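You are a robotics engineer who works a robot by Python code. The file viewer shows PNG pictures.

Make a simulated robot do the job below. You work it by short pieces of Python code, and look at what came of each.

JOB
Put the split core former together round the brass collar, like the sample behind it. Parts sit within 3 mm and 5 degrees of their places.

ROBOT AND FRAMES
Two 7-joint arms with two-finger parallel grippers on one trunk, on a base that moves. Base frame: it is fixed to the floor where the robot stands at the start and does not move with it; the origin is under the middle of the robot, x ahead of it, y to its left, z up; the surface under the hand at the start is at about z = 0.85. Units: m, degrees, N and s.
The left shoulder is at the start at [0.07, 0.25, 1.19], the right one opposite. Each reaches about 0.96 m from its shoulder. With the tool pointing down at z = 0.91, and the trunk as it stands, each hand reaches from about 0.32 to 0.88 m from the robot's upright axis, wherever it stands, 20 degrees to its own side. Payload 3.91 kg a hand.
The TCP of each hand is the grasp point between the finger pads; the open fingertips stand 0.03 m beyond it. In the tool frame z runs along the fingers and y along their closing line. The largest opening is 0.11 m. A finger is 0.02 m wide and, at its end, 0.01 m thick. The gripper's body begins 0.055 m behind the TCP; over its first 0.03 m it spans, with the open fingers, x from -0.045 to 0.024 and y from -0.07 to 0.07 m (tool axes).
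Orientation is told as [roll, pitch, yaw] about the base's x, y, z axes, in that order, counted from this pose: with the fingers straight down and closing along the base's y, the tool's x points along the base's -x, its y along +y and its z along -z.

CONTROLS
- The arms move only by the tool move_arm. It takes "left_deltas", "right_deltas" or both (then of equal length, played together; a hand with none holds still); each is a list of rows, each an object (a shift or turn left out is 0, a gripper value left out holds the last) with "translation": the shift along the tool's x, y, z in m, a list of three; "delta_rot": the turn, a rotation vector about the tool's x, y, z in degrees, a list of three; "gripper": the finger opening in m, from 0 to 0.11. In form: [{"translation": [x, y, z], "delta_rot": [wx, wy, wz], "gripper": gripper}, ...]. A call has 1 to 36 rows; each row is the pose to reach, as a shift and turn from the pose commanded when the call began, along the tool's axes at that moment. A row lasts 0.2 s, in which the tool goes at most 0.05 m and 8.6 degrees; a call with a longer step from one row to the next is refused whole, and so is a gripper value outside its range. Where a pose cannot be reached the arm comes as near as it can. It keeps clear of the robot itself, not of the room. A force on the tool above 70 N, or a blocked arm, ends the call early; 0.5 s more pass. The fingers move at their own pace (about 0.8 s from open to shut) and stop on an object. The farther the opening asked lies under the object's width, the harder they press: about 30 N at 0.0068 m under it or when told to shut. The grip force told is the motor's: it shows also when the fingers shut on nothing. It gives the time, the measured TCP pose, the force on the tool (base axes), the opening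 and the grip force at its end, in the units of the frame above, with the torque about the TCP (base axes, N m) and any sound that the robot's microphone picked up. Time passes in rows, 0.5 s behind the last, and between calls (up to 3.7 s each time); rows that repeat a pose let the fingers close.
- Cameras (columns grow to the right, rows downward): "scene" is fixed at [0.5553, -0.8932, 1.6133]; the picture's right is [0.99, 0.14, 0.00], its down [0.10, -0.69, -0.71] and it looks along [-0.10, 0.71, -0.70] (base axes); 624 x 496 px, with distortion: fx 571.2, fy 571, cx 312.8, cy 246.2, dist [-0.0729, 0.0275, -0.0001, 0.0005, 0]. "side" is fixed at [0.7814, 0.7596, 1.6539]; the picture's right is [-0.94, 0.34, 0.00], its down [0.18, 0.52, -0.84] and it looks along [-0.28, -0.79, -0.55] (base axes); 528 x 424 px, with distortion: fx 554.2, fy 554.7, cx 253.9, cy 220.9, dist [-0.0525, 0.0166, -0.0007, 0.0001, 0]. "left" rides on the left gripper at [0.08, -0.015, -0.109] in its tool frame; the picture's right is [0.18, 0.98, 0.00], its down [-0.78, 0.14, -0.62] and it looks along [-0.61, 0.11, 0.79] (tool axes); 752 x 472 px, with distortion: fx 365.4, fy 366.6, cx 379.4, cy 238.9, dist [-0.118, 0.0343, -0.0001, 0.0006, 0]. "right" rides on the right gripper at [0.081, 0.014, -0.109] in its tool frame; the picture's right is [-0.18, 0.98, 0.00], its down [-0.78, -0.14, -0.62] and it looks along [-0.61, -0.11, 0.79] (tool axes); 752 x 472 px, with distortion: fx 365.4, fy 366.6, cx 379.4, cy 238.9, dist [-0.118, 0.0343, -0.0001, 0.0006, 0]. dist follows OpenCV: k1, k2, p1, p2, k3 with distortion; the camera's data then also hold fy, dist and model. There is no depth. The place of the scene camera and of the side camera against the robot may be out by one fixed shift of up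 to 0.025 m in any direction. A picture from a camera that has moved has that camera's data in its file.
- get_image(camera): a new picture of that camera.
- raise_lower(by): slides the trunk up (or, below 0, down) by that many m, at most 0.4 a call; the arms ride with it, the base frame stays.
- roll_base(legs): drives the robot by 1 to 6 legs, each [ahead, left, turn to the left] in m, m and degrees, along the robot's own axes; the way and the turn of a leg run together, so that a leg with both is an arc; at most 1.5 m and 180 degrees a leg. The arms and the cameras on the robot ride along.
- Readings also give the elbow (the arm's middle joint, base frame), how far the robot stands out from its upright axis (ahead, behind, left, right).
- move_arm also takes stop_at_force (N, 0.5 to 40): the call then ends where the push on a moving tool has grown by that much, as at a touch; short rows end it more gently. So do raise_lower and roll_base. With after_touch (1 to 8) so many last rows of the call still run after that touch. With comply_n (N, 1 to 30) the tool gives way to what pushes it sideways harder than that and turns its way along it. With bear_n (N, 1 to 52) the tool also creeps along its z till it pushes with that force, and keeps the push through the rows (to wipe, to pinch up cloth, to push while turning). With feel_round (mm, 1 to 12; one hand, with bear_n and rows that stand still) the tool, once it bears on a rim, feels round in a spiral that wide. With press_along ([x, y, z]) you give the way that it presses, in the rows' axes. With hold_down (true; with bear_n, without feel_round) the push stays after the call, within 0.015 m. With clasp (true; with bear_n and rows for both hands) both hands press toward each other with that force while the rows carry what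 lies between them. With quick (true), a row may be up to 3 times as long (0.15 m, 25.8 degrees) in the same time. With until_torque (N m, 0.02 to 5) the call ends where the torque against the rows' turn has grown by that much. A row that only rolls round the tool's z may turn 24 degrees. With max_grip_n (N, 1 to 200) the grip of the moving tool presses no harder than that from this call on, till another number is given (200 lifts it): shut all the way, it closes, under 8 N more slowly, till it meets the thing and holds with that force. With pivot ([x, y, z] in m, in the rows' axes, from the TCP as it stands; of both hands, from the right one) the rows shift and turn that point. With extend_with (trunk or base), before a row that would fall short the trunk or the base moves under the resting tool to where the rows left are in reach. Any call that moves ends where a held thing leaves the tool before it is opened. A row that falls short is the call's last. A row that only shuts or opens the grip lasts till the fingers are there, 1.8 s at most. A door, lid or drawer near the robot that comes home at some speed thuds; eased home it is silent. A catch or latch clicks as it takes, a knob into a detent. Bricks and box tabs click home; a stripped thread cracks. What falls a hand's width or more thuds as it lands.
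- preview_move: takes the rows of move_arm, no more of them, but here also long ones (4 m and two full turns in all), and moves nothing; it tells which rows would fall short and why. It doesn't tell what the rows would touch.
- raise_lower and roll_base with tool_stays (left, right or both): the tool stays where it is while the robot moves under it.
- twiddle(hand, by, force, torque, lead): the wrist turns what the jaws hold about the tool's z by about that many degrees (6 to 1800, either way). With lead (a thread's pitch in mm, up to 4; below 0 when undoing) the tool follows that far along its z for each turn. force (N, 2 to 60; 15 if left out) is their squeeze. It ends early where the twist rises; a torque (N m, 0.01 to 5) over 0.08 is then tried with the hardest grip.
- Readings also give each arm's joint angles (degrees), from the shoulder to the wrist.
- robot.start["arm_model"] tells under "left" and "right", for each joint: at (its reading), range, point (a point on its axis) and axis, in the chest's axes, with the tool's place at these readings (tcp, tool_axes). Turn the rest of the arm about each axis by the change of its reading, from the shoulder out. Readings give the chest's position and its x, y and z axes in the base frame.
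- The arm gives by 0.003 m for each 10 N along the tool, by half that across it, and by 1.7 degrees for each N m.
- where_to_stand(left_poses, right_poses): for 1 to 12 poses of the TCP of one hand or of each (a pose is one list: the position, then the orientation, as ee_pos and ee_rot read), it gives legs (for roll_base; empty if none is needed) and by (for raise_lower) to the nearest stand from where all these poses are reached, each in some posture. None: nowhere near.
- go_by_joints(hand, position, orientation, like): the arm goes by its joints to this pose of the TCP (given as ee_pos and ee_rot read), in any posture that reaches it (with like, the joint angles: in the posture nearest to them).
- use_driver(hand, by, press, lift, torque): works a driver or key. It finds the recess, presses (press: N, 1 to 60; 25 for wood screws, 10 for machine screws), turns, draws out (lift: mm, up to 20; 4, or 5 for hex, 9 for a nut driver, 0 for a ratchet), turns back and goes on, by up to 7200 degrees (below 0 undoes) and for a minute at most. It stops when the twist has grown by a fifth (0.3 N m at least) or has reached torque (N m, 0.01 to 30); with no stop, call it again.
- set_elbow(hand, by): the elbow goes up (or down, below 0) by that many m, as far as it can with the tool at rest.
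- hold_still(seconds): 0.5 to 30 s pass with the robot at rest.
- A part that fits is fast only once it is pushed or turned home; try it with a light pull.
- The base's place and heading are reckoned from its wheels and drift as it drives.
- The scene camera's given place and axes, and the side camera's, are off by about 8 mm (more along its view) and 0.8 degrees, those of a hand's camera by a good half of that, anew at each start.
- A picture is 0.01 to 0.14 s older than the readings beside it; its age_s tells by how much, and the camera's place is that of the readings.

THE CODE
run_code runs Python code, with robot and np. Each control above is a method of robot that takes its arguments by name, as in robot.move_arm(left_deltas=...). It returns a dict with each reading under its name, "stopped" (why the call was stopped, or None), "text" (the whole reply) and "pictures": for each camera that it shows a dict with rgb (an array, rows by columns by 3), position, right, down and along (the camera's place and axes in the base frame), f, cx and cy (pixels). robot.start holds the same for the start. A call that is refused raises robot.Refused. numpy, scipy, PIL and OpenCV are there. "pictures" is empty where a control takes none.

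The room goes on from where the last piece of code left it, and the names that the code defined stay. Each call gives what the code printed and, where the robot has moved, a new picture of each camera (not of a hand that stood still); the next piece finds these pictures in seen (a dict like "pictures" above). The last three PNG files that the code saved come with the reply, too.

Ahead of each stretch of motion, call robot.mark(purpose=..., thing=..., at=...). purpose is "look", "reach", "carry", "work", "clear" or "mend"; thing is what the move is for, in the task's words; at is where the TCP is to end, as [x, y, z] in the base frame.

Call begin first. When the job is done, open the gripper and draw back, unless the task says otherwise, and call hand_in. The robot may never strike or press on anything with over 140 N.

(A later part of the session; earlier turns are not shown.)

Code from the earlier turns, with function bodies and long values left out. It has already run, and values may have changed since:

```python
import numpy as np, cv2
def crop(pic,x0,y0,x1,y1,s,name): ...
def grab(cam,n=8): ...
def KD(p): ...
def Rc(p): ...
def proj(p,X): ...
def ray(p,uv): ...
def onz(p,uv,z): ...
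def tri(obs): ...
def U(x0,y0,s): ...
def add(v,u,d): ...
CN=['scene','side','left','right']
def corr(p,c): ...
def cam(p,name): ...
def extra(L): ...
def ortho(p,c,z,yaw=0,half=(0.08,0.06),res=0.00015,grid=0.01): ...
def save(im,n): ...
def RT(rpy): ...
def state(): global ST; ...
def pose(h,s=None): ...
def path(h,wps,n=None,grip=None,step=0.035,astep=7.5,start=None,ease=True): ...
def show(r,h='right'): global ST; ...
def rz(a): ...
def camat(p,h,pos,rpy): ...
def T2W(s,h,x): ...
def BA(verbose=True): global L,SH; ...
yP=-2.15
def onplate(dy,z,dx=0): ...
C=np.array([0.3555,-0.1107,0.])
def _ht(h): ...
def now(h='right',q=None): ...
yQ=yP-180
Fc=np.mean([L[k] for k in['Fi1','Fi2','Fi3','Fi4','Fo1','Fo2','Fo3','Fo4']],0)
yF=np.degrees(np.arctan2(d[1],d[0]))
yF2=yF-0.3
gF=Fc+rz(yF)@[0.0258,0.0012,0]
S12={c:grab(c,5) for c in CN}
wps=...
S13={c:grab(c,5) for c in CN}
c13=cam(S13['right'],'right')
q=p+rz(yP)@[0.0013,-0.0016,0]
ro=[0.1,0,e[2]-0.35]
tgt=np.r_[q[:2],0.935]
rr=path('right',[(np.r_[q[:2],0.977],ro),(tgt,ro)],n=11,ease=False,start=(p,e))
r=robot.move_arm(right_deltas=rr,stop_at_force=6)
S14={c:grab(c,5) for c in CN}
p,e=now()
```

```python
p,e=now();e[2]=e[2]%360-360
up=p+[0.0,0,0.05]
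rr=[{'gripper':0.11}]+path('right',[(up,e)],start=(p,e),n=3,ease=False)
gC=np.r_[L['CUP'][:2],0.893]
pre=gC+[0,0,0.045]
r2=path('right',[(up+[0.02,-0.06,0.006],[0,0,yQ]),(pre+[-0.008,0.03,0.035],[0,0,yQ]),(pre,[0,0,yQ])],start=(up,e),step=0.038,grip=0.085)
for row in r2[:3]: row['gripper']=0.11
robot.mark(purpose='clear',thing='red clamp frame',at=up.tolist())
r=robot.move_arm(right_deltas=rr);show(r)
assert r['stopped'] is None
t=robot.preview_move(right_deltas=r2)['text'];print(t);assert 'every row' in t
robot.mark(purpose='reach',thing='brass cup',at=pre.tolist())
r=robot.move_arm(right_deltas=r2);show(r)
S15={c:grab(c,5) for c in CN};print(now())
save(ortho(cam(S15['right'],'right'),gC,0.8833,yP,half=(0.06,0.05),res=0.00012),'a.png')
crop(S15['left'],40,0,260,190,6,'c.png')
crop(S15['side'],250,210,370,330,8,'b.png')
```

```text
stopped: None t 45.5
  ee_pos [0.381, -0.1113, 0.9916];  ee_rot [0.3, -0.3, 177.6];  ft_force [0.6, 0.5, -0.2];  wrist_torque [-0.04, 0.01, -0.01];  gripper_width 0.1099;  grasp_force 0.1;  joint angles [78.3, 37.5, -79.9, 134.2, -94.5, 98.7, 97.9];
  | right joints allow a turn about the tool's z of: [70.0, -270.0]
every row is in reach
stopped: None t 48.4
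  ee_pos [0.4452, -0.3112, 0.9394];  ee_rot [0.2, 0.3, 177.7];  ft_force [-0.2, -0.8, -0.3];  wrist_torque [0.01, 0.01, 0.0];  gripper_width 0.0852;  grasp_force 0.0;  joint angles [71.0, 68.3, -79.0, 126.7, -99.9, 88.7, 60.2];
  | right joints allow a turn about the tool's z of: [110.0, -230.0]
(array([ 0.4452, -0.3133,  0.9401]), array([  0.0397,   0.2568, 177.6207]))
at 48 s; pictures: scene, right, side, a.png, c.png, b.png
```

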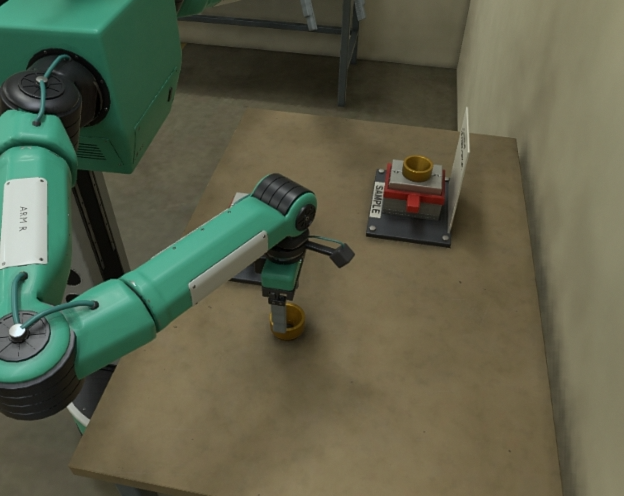

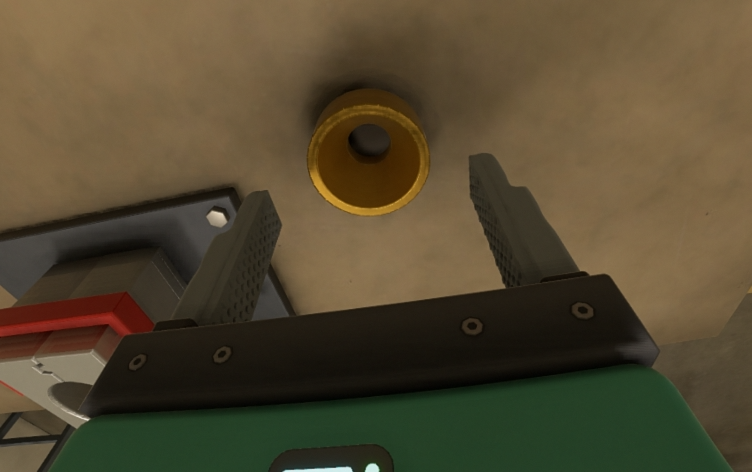

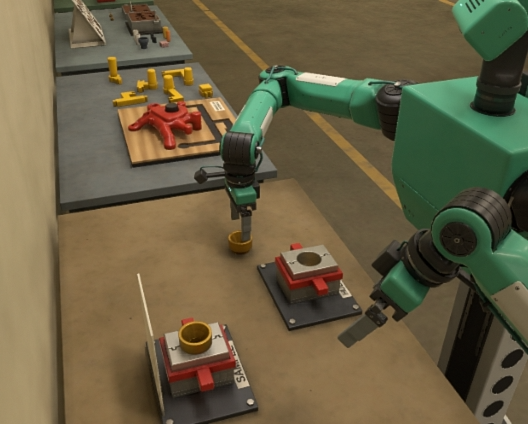

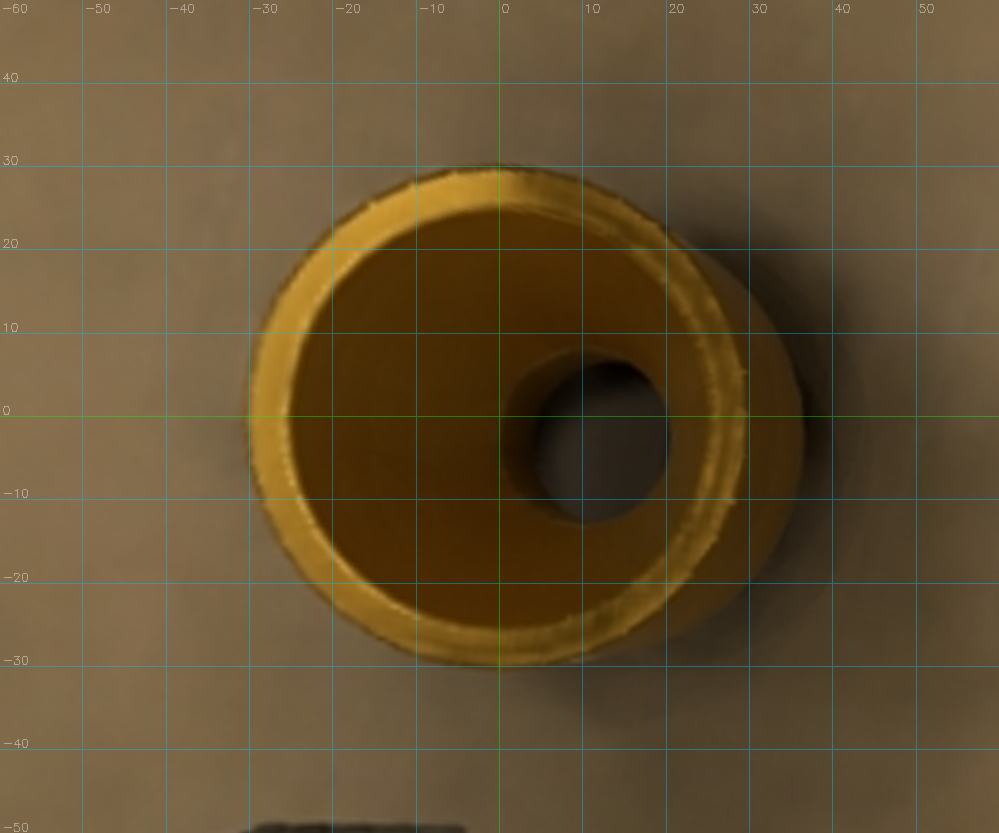

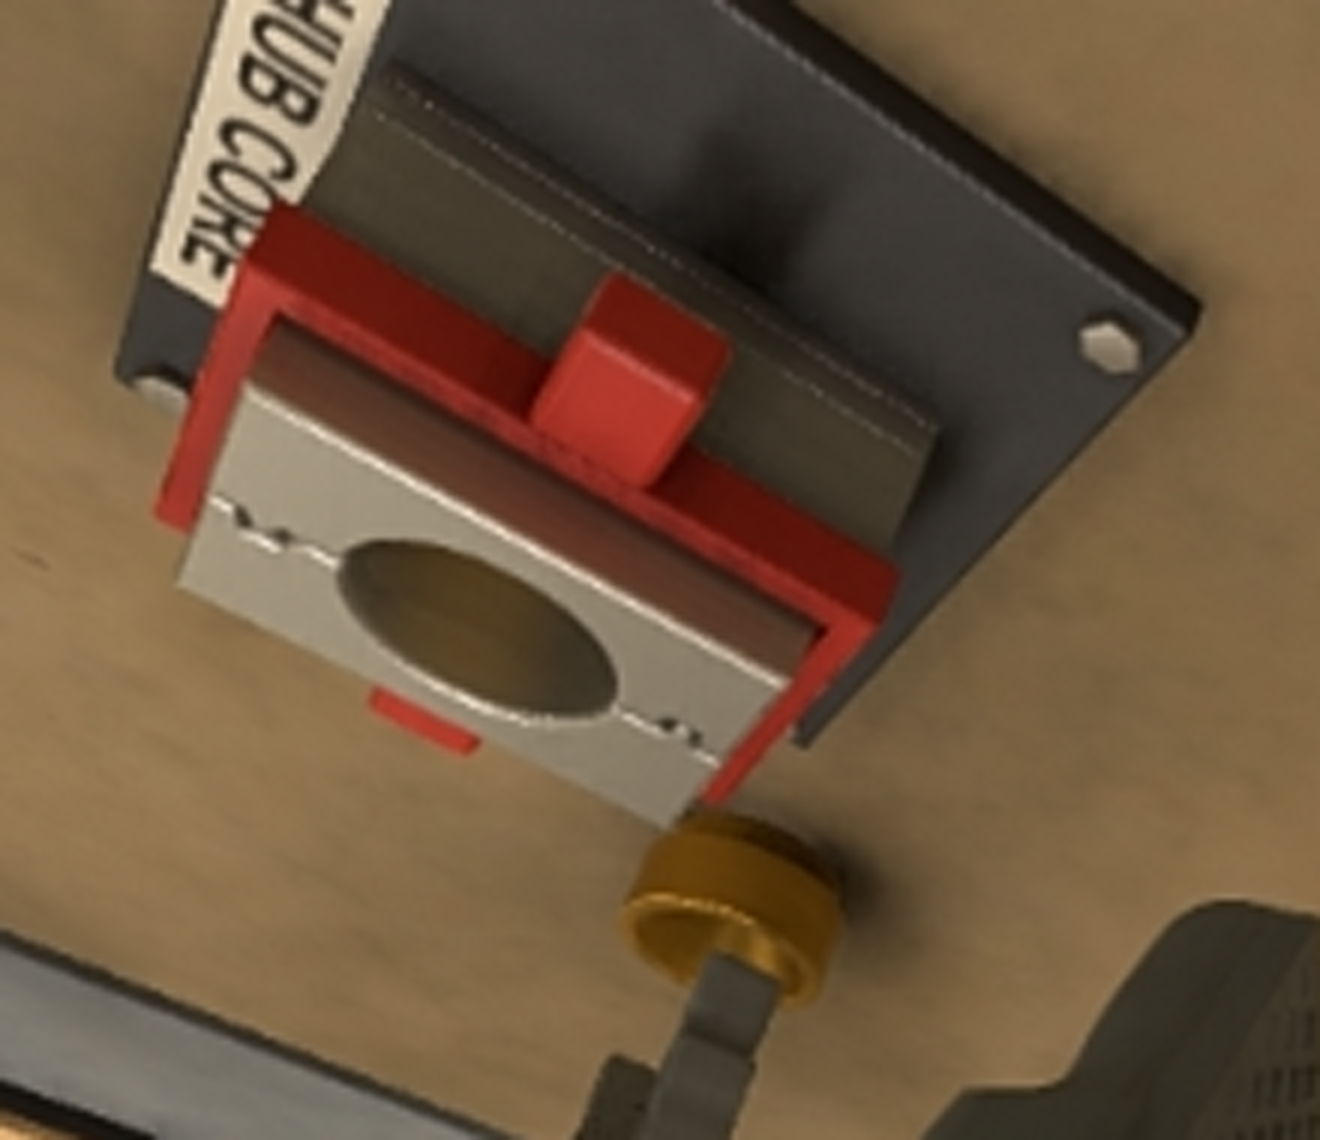

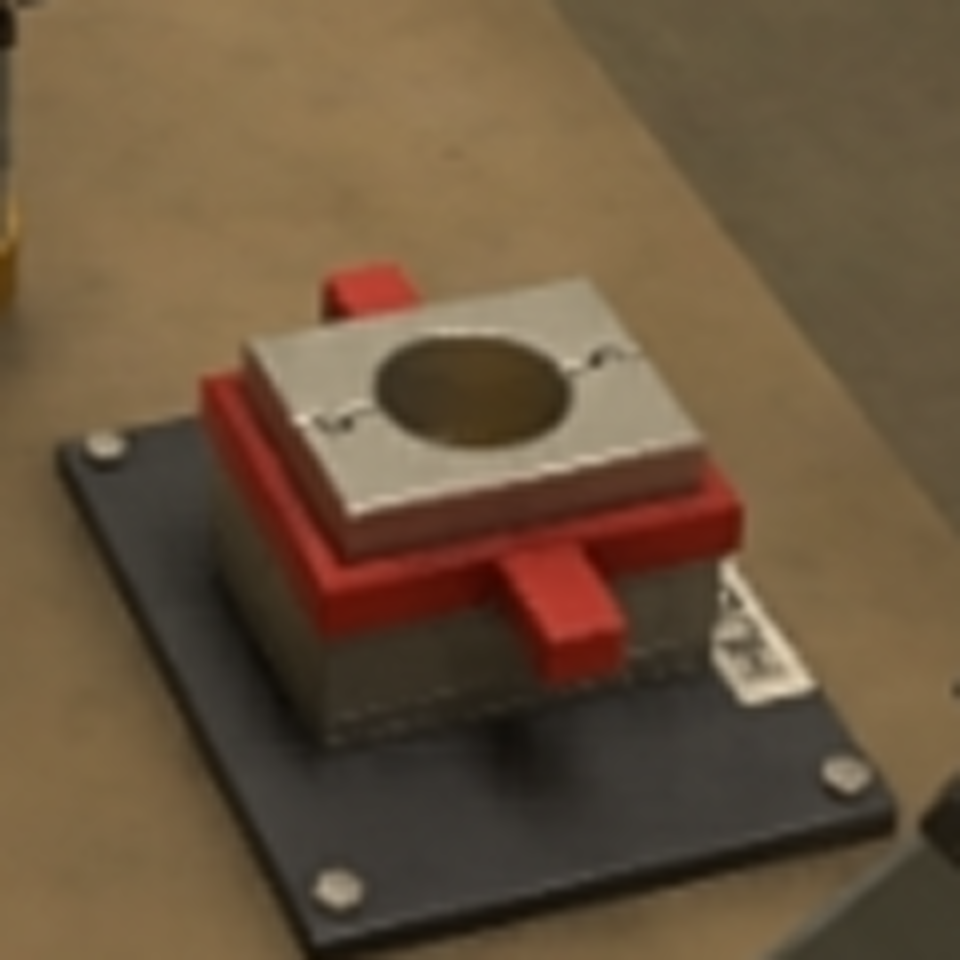

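```python
gC=np.r_[L['CUP'][:2],0.894]+[-0.0003,0,0]
p,e=now();e[2]=e[2]%360-360
rr=path('right',[(gC,[0,0,yQ])],step=0.02,start=(p,e))
rr.append(dict(rr[-1],gripper=0.0))
robot.mark(purpose='reach',thing='brass cup',at=gC.tolist())
r=robot.move_arm(right_deltas=rr);show(r)
S16={c:grab(c,5) for c in CN};p,e=now();print(p,e)
save(ortho(cam(S16['right'],'right'),p,0.8833,yP,half=(0.06,0.05),res=0.00012),'a.png')
crop(S16['left'],110,110,220,210,9,'c.png')
```

```text
stopped: None t 50.7
  ee_pos [0.4462, -0.3109, 0.895];  ee_rot [0.0, 0.1, 178.1];  ft_force [0.7, 1.0, 0.0];  wrist_torque [0.09, 0.0, -0.05];  gripper_width 0.0596;  grasp_force 30.4;  joint angles [66.4, 67.2, -81.3, 124.7, -105.1, 84.4, 59.5];
  | right joints allow a turn about the tool's z of: [110.0, -230.0]
[ 0.4455 -0.3133  0.893 ] [ -0.2379  -0.0702 177.9816]
at 51 s; pictures: scene, right, side, a.png, c.png
```

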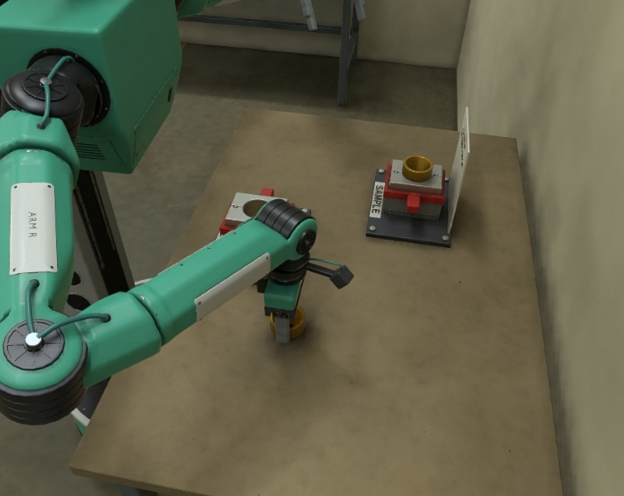

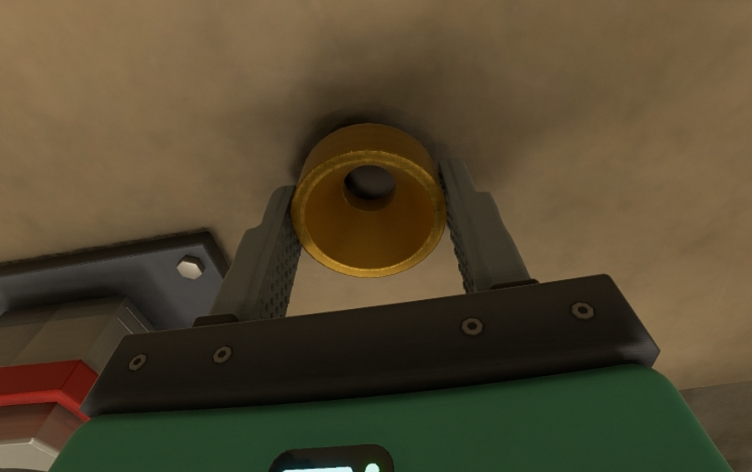

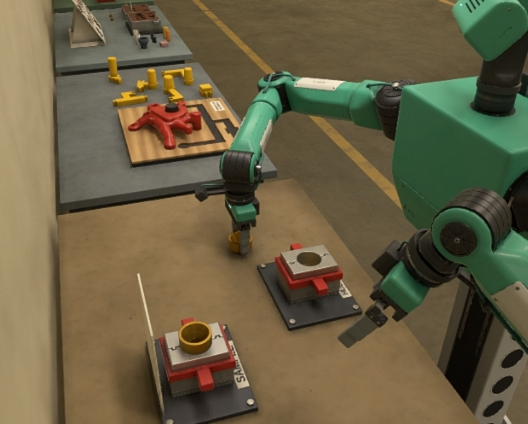

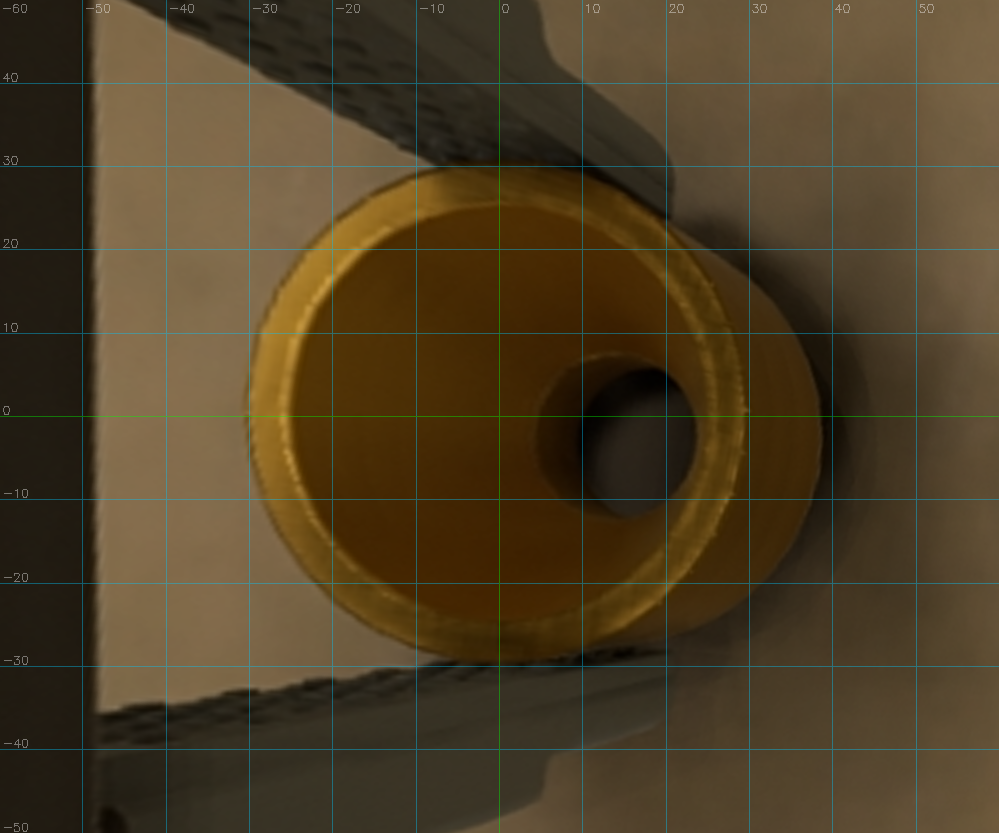

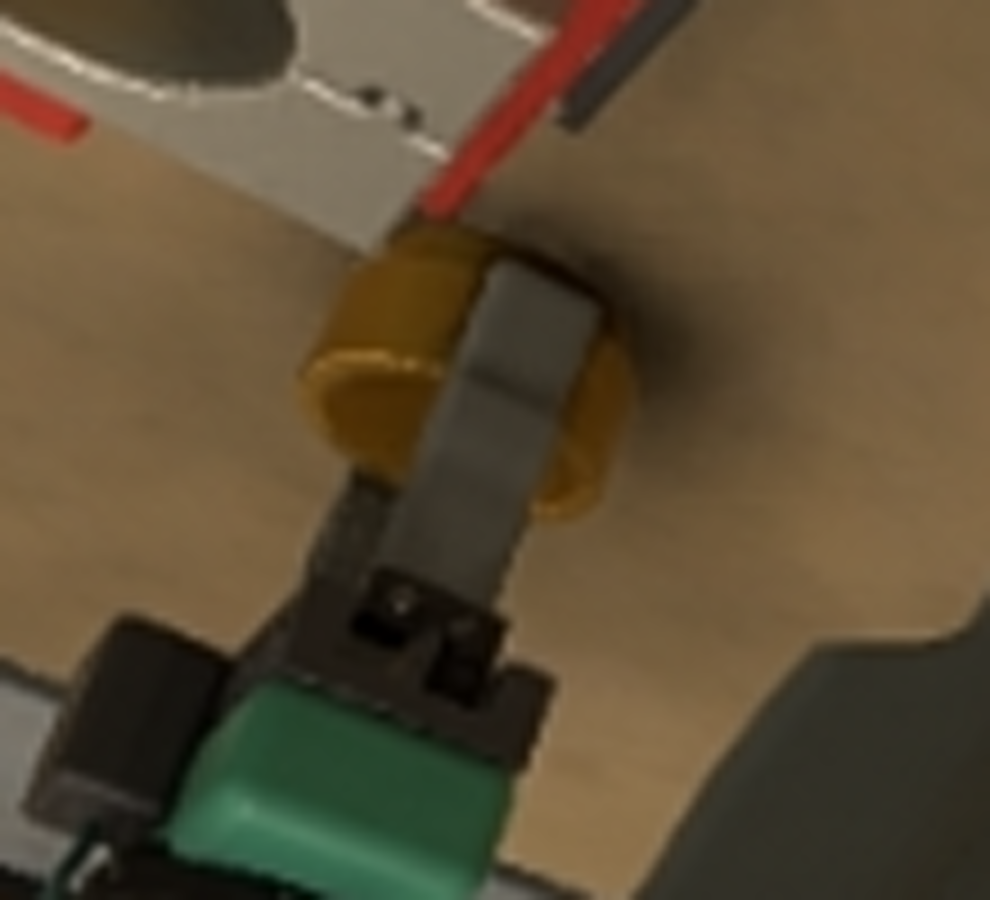

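```python
tgt=onplate(-0.0005,0.991,-0.0013)
e[2]=e[2]%360-360
wps=[(p+[-0.004,0.008,0.04],[0,0,yQ]),(np.array([0.405,-0.225,1.0]),[0,0,yQ]),(tgt+[0.012,-0.025,0.015],[0,0,yQ]),(tgt,[0,0,yQ])]
rr=path('right',wps,step=0.033,start=(p,e))
t=robot.preview_move(right_deltas=rr)['text'];print(len(rr),t);assert 'every row' in t
robot.mark(purpose='carry',thing='brass cup',at=tgt.tolist())
r=robot.move_arm(right_deltas=rr);show(r)
S17={c:grab(c,5) for c in CN};p,e=now();print(p,e,rz(-yP)@(p-C))
c17=cam(S17['right'],'right')
save(np.hstack([ortho(c17,C,z,yP,half=(0.07,0.055),res=0.00016) for z in (p[2]-0.0100,0.9405)]),'a.png')
crop(S17['left'],40,0,260,190,6,'c.png')
crop(S17['side'],250,210,370,330,8,'b.png')
```

```text
11 every row is in reach
stopped: None t 53.9
  ee_pos [0.3559, -0.1075, 0.9905];  ee_rot [0.6, -0.1, 178.1];  ft_force [0.1, -0.3, -4.5];  wrist_torque [0.02, 0.0, 0.0];  gripper_width 0.0596;  grasp_force 30.3;  joint angles [78.5, 36.1, -80.3, 137.5, -94.2, 99.3, 102.3];
  | right joints allow a turn about the tool's z of: [70.0, -270.0]
[ 0.3557 -0.1093  0.9899] [  0.3874  -0.0214 177.92  ] [0.0001 0.0014 0.9899]
at 54 s; pictures: scene, right, side, a.png, c.png, b.png
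```

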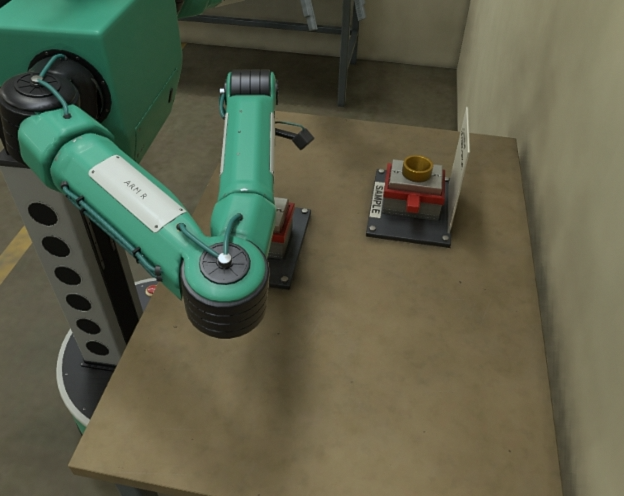

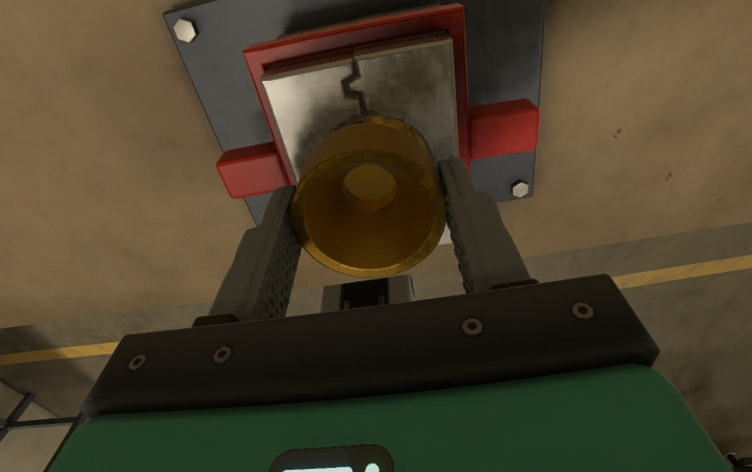

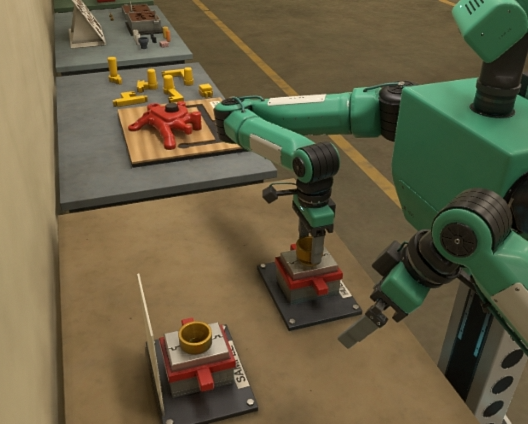

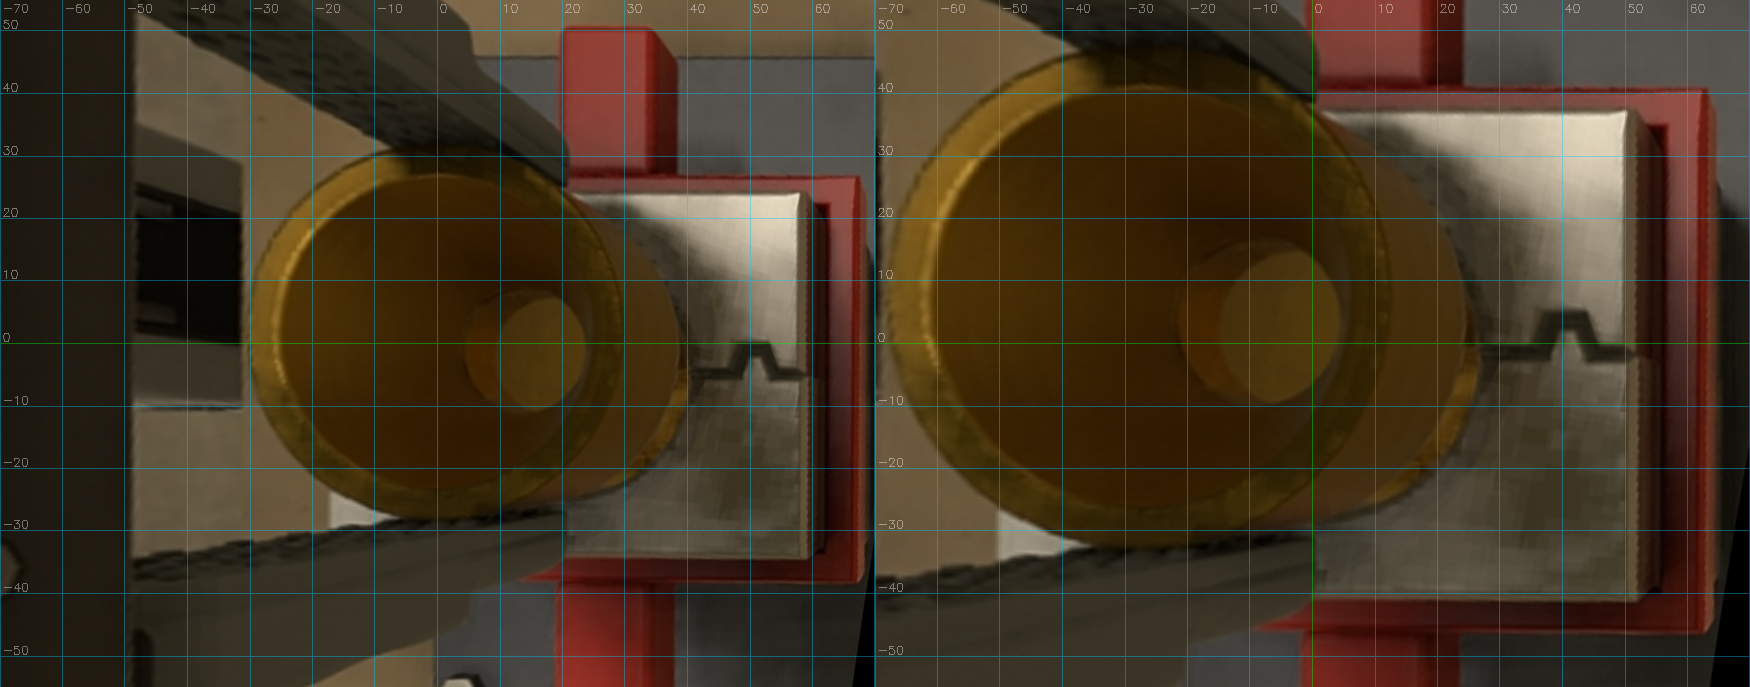

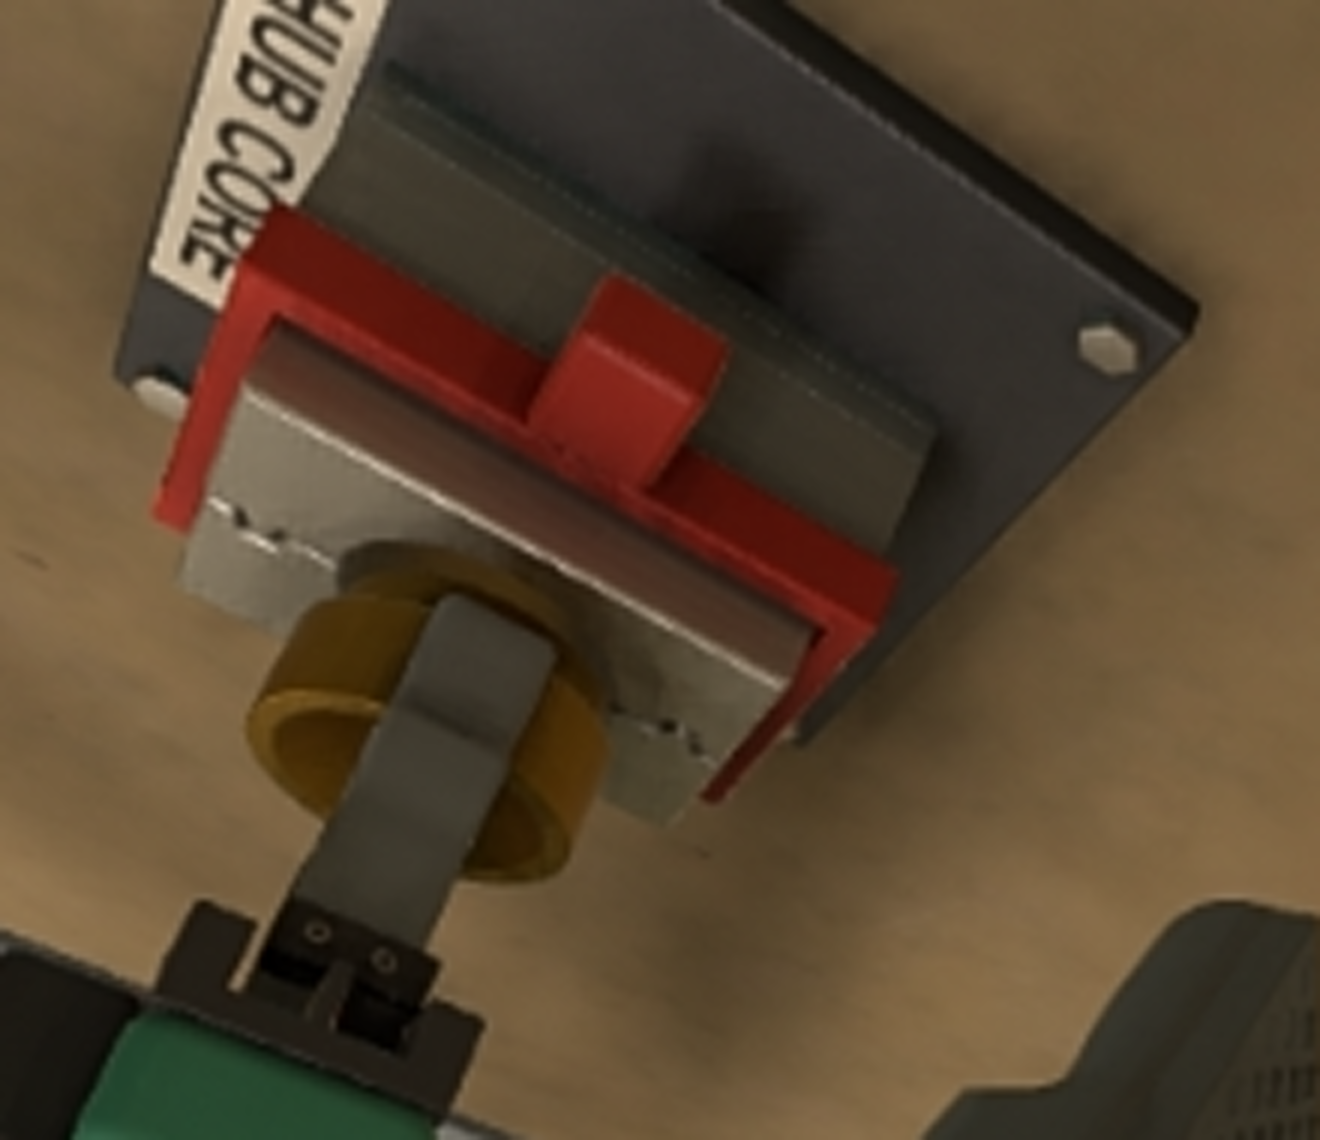

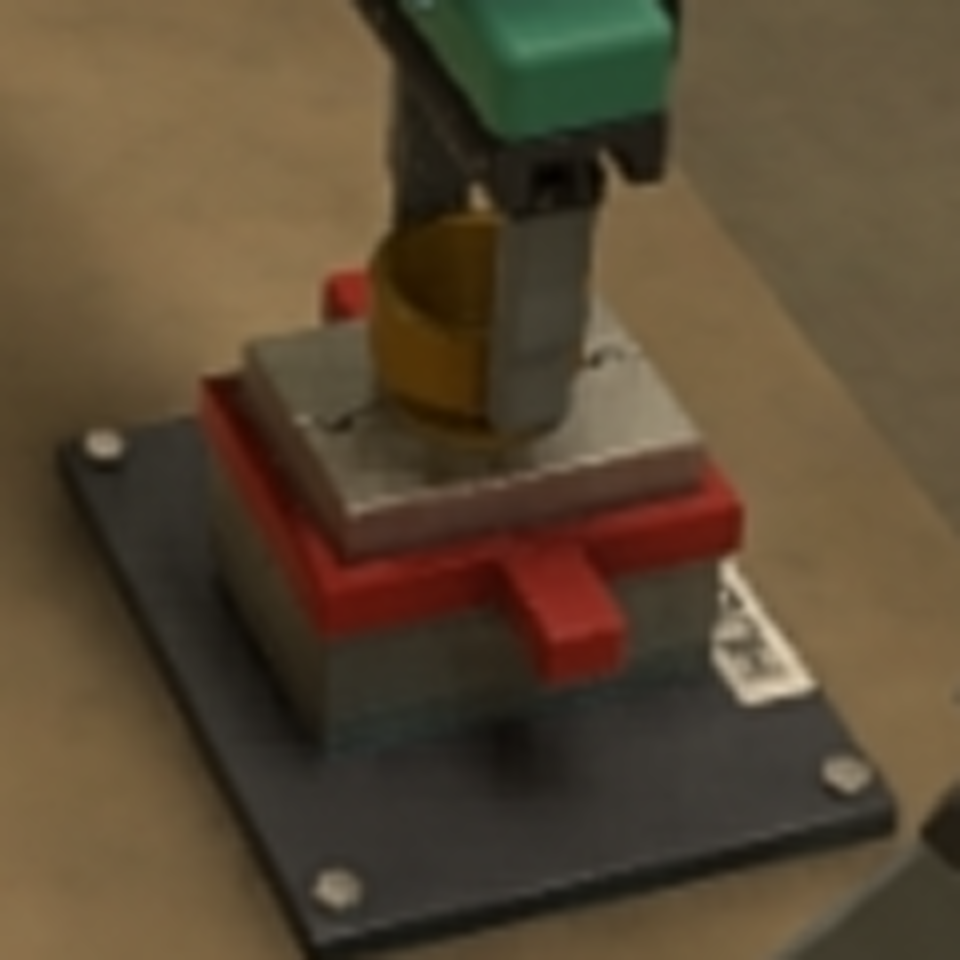

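```python
e[2]=e[2]%360-360
q=p+rz(yP)@[0.0,-0.0035,0]
ro=[-0.1,0,e[2]]
rr=path('right',[(np.r_[q[:2],p[2]-0.002],ro)],n=1,ease=False,start=(p,e))
for z in np.linspace(p[2]-0.004,0.971,6):
    rr+=path('right',[(np.r_[q[:2],z],ro)],n=1,ease=False,start=(p,e))
robot.mark(purpose='carry',thing='brass cup',at=[q[0],q[1],0.975])
r=robot.move_arm(right_deltas=rr,stop_at_force=8);show(r)
S18={c:grab(c,5) for c in CN};p,e=now();print(p,e,rz(-yP)@(p-C))
c18=cam(S18['right'],'right')
save(np.hstack([ortho(c18,C,z,yP,half=(0.07,0.055),res=0.00016) for z in (p[2]-0.0100,0.9405)]),'a.png')
crop(S18['left'],40,0,260,190,6,'c.png')
crop(S18['side'],250,210,370,330,8,'b.png')
```

```text
stopped: None t 55.6
  ee_pos [0.3544, -0.1124, 0.9733];  ee_rot [0.0, -0.1, 178.1];  ft_force [-0.8, 2.6, 1.4];  wrist_torque [-0.06, 0.15, 0.0];  gripper_width 0.0596;  grasp_force 30.3;  joint angles [76.4, 37.4, -81.7, 137.9, -97.4, 97.9, 101.0];
  | right joints allow a turn about the tool's z of: [70.0, -270.0]
[ 0.3533 -0.1128  0.9728] [ -0.0918  -0.0373 177.9846] [-0.0022 -0.0021  0.9728]
at 56 s; pictures: scene, right, side, a.png, c.png, b.png
```

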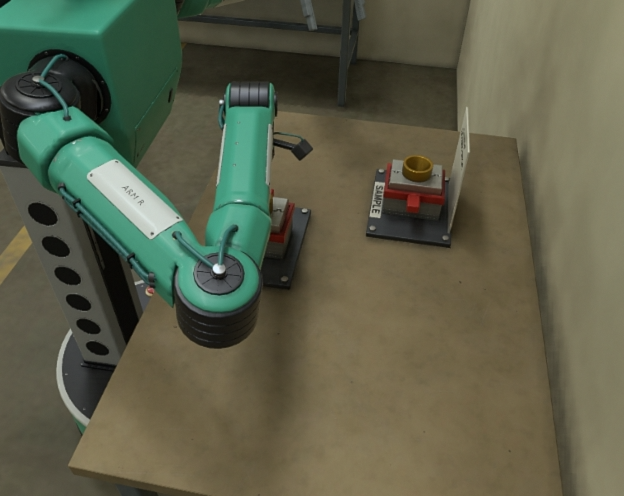

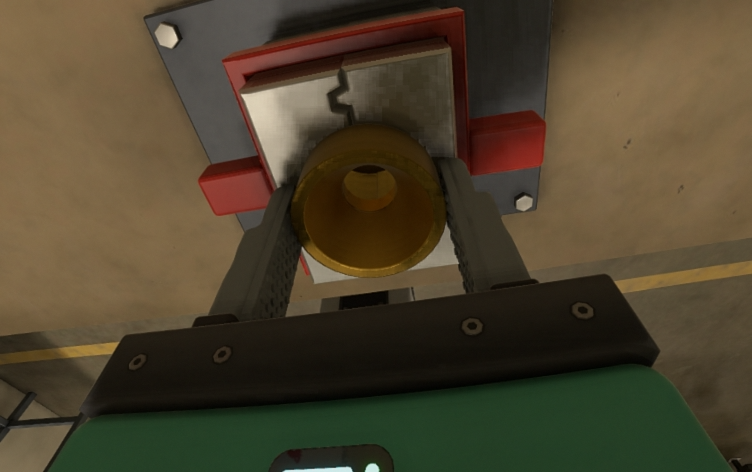

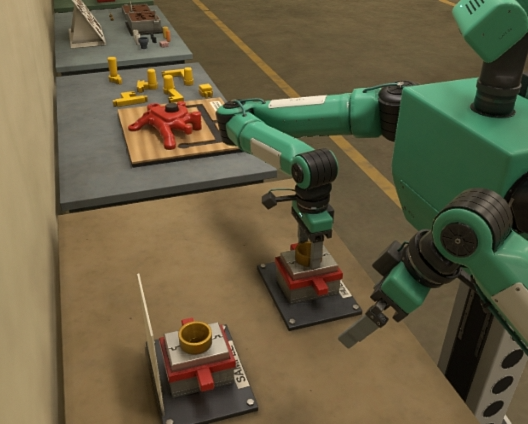

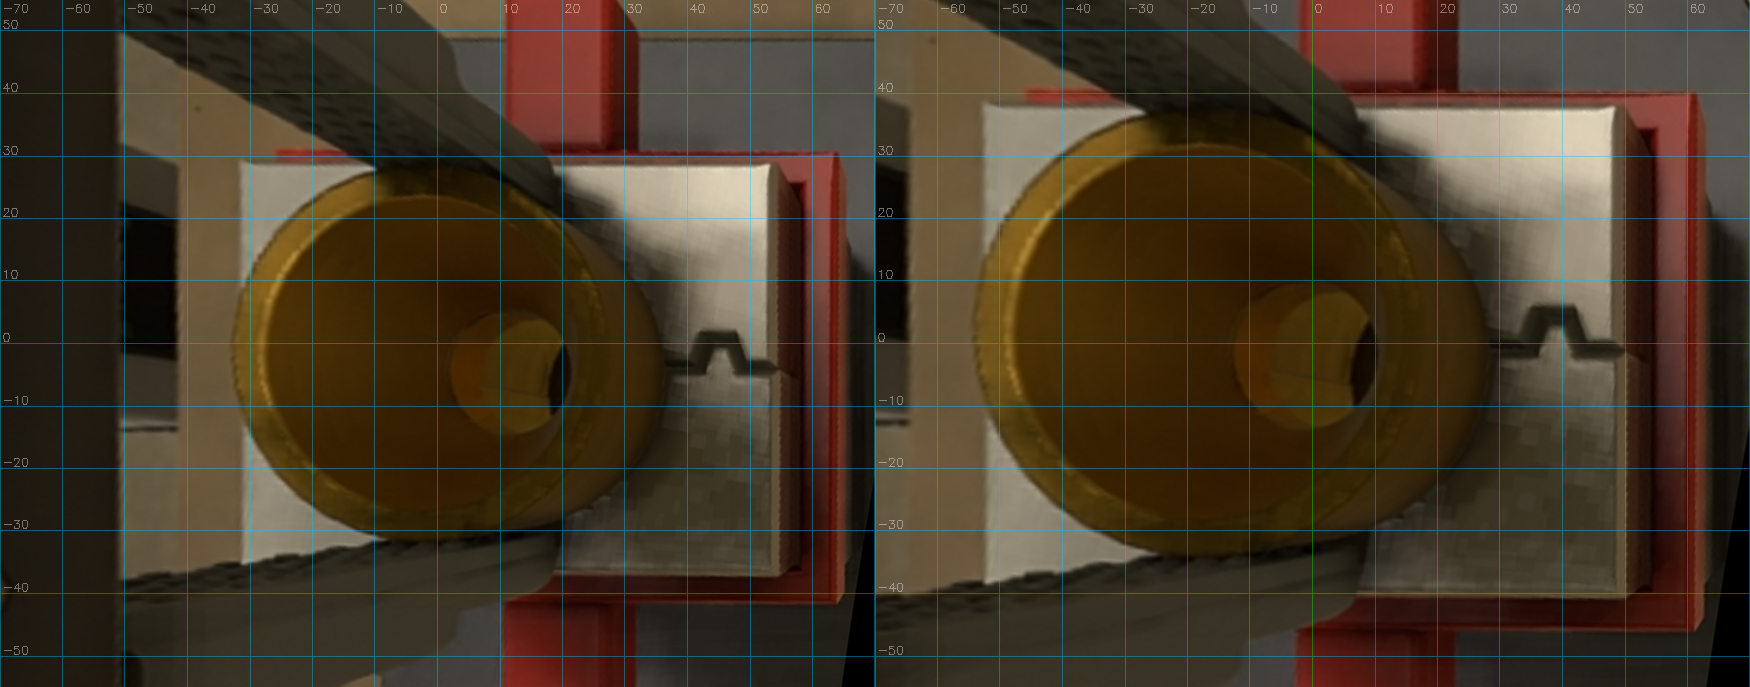

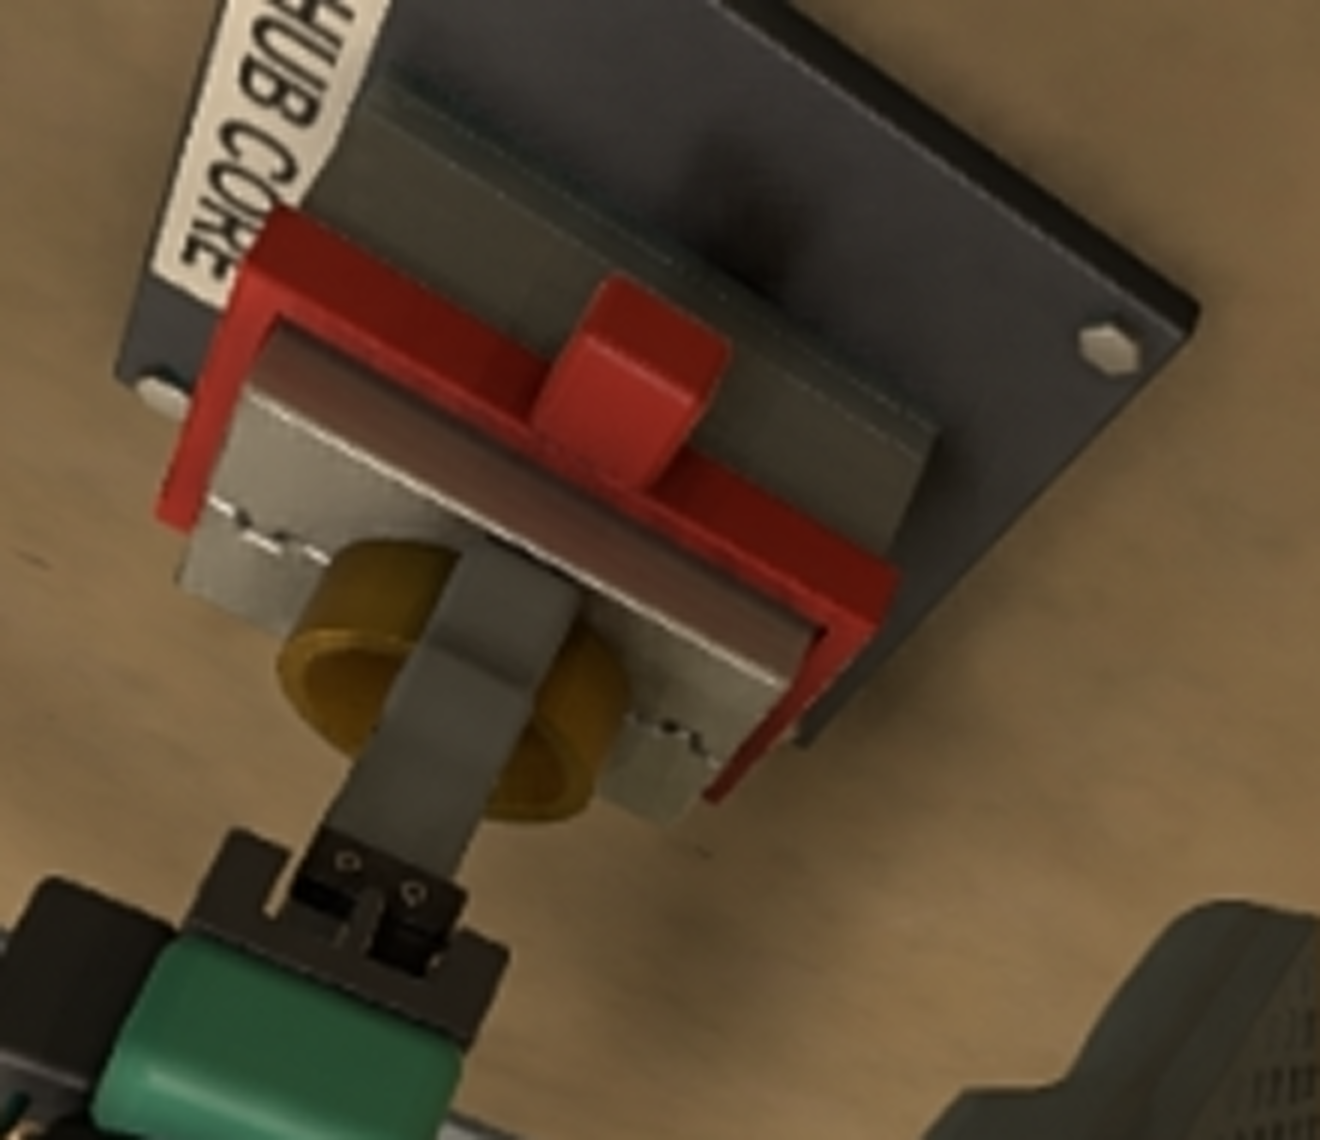

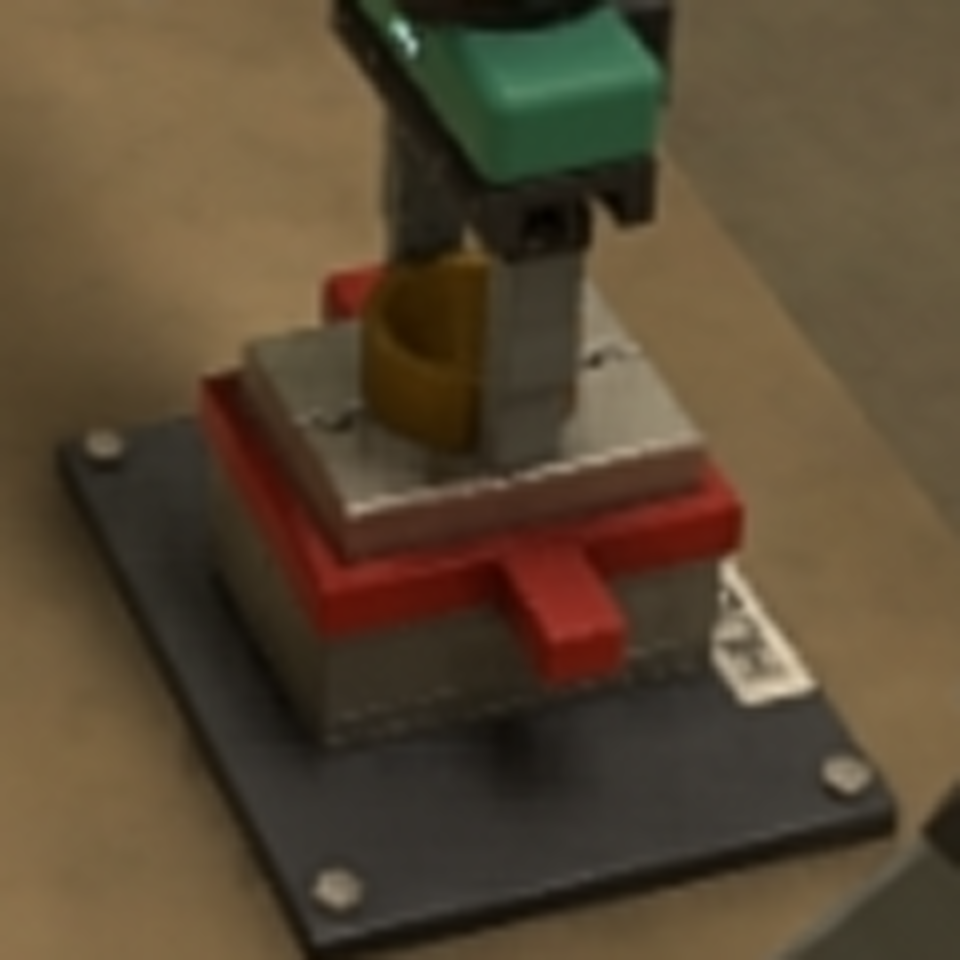

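```python
p,e=now();e[2]=e[2]%360-360
end=np.array([0.385,-0.15,1.09])
rr=[{'gripper':0.085}]+path('right',[(p+[0,0,0.04],e),(end,e)],start=(p,e),step=0.035,grip=0.11)
t=robot.preview_move(right_deltas=rr)['text'];print(len(rr),t);assert 'every row' in t
robot.mark(purpose='clear',thing='brass cup',at=end.tolist())
r=robot.move_arm(right_deltas=rr);show(r)
S19={c:grab(c,8) for c in CN}
c19=cam(S19['right'],'right');Cw=(L['WB2']+L['WB4'])/2;Cs=(L['SB1']+L['SB3'])/2
save(np.vstack([np.hstack([ortho(c19,Cw,z,yP,half=(0.085,0.11),res=0.00028) for z in (0.8656,0.9405,0.9640)])]),'a.png')
save(np.vstack([np.hstack([ortho(cam(S19[c],c),cc,z,yP,half=(0.075,0.062),res=0.00028) for z in (0.9225,0.9405,0.9640)]) for c in ('side',) for cc in (Cw,Cs)]),'b.png')
crop(S19['left'],40,0,490,210,3.5,'c.png')
```

```text
7 every row is in reach
stopped: None t 58.5
  ee_pos [0.3871, -0.1489, 1.0894];  ee_rot [0.0, -0.4, 178.1];  ft_force [0.7, 0.2, -0.7];  wrist_torque [-0.03, 0.0, 0.0];  gripper_width 0.1097;  grasp_force 0.1;  joint angles [90.9, 43.4, -73.1, 133.3, -77.1, 102.2, 93.3];
  | right joints allow a turn about the tool's z of: [80.0, -260.0]
at 59 s; pictures: scene, right, side, a.png, b.png, c.png
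```

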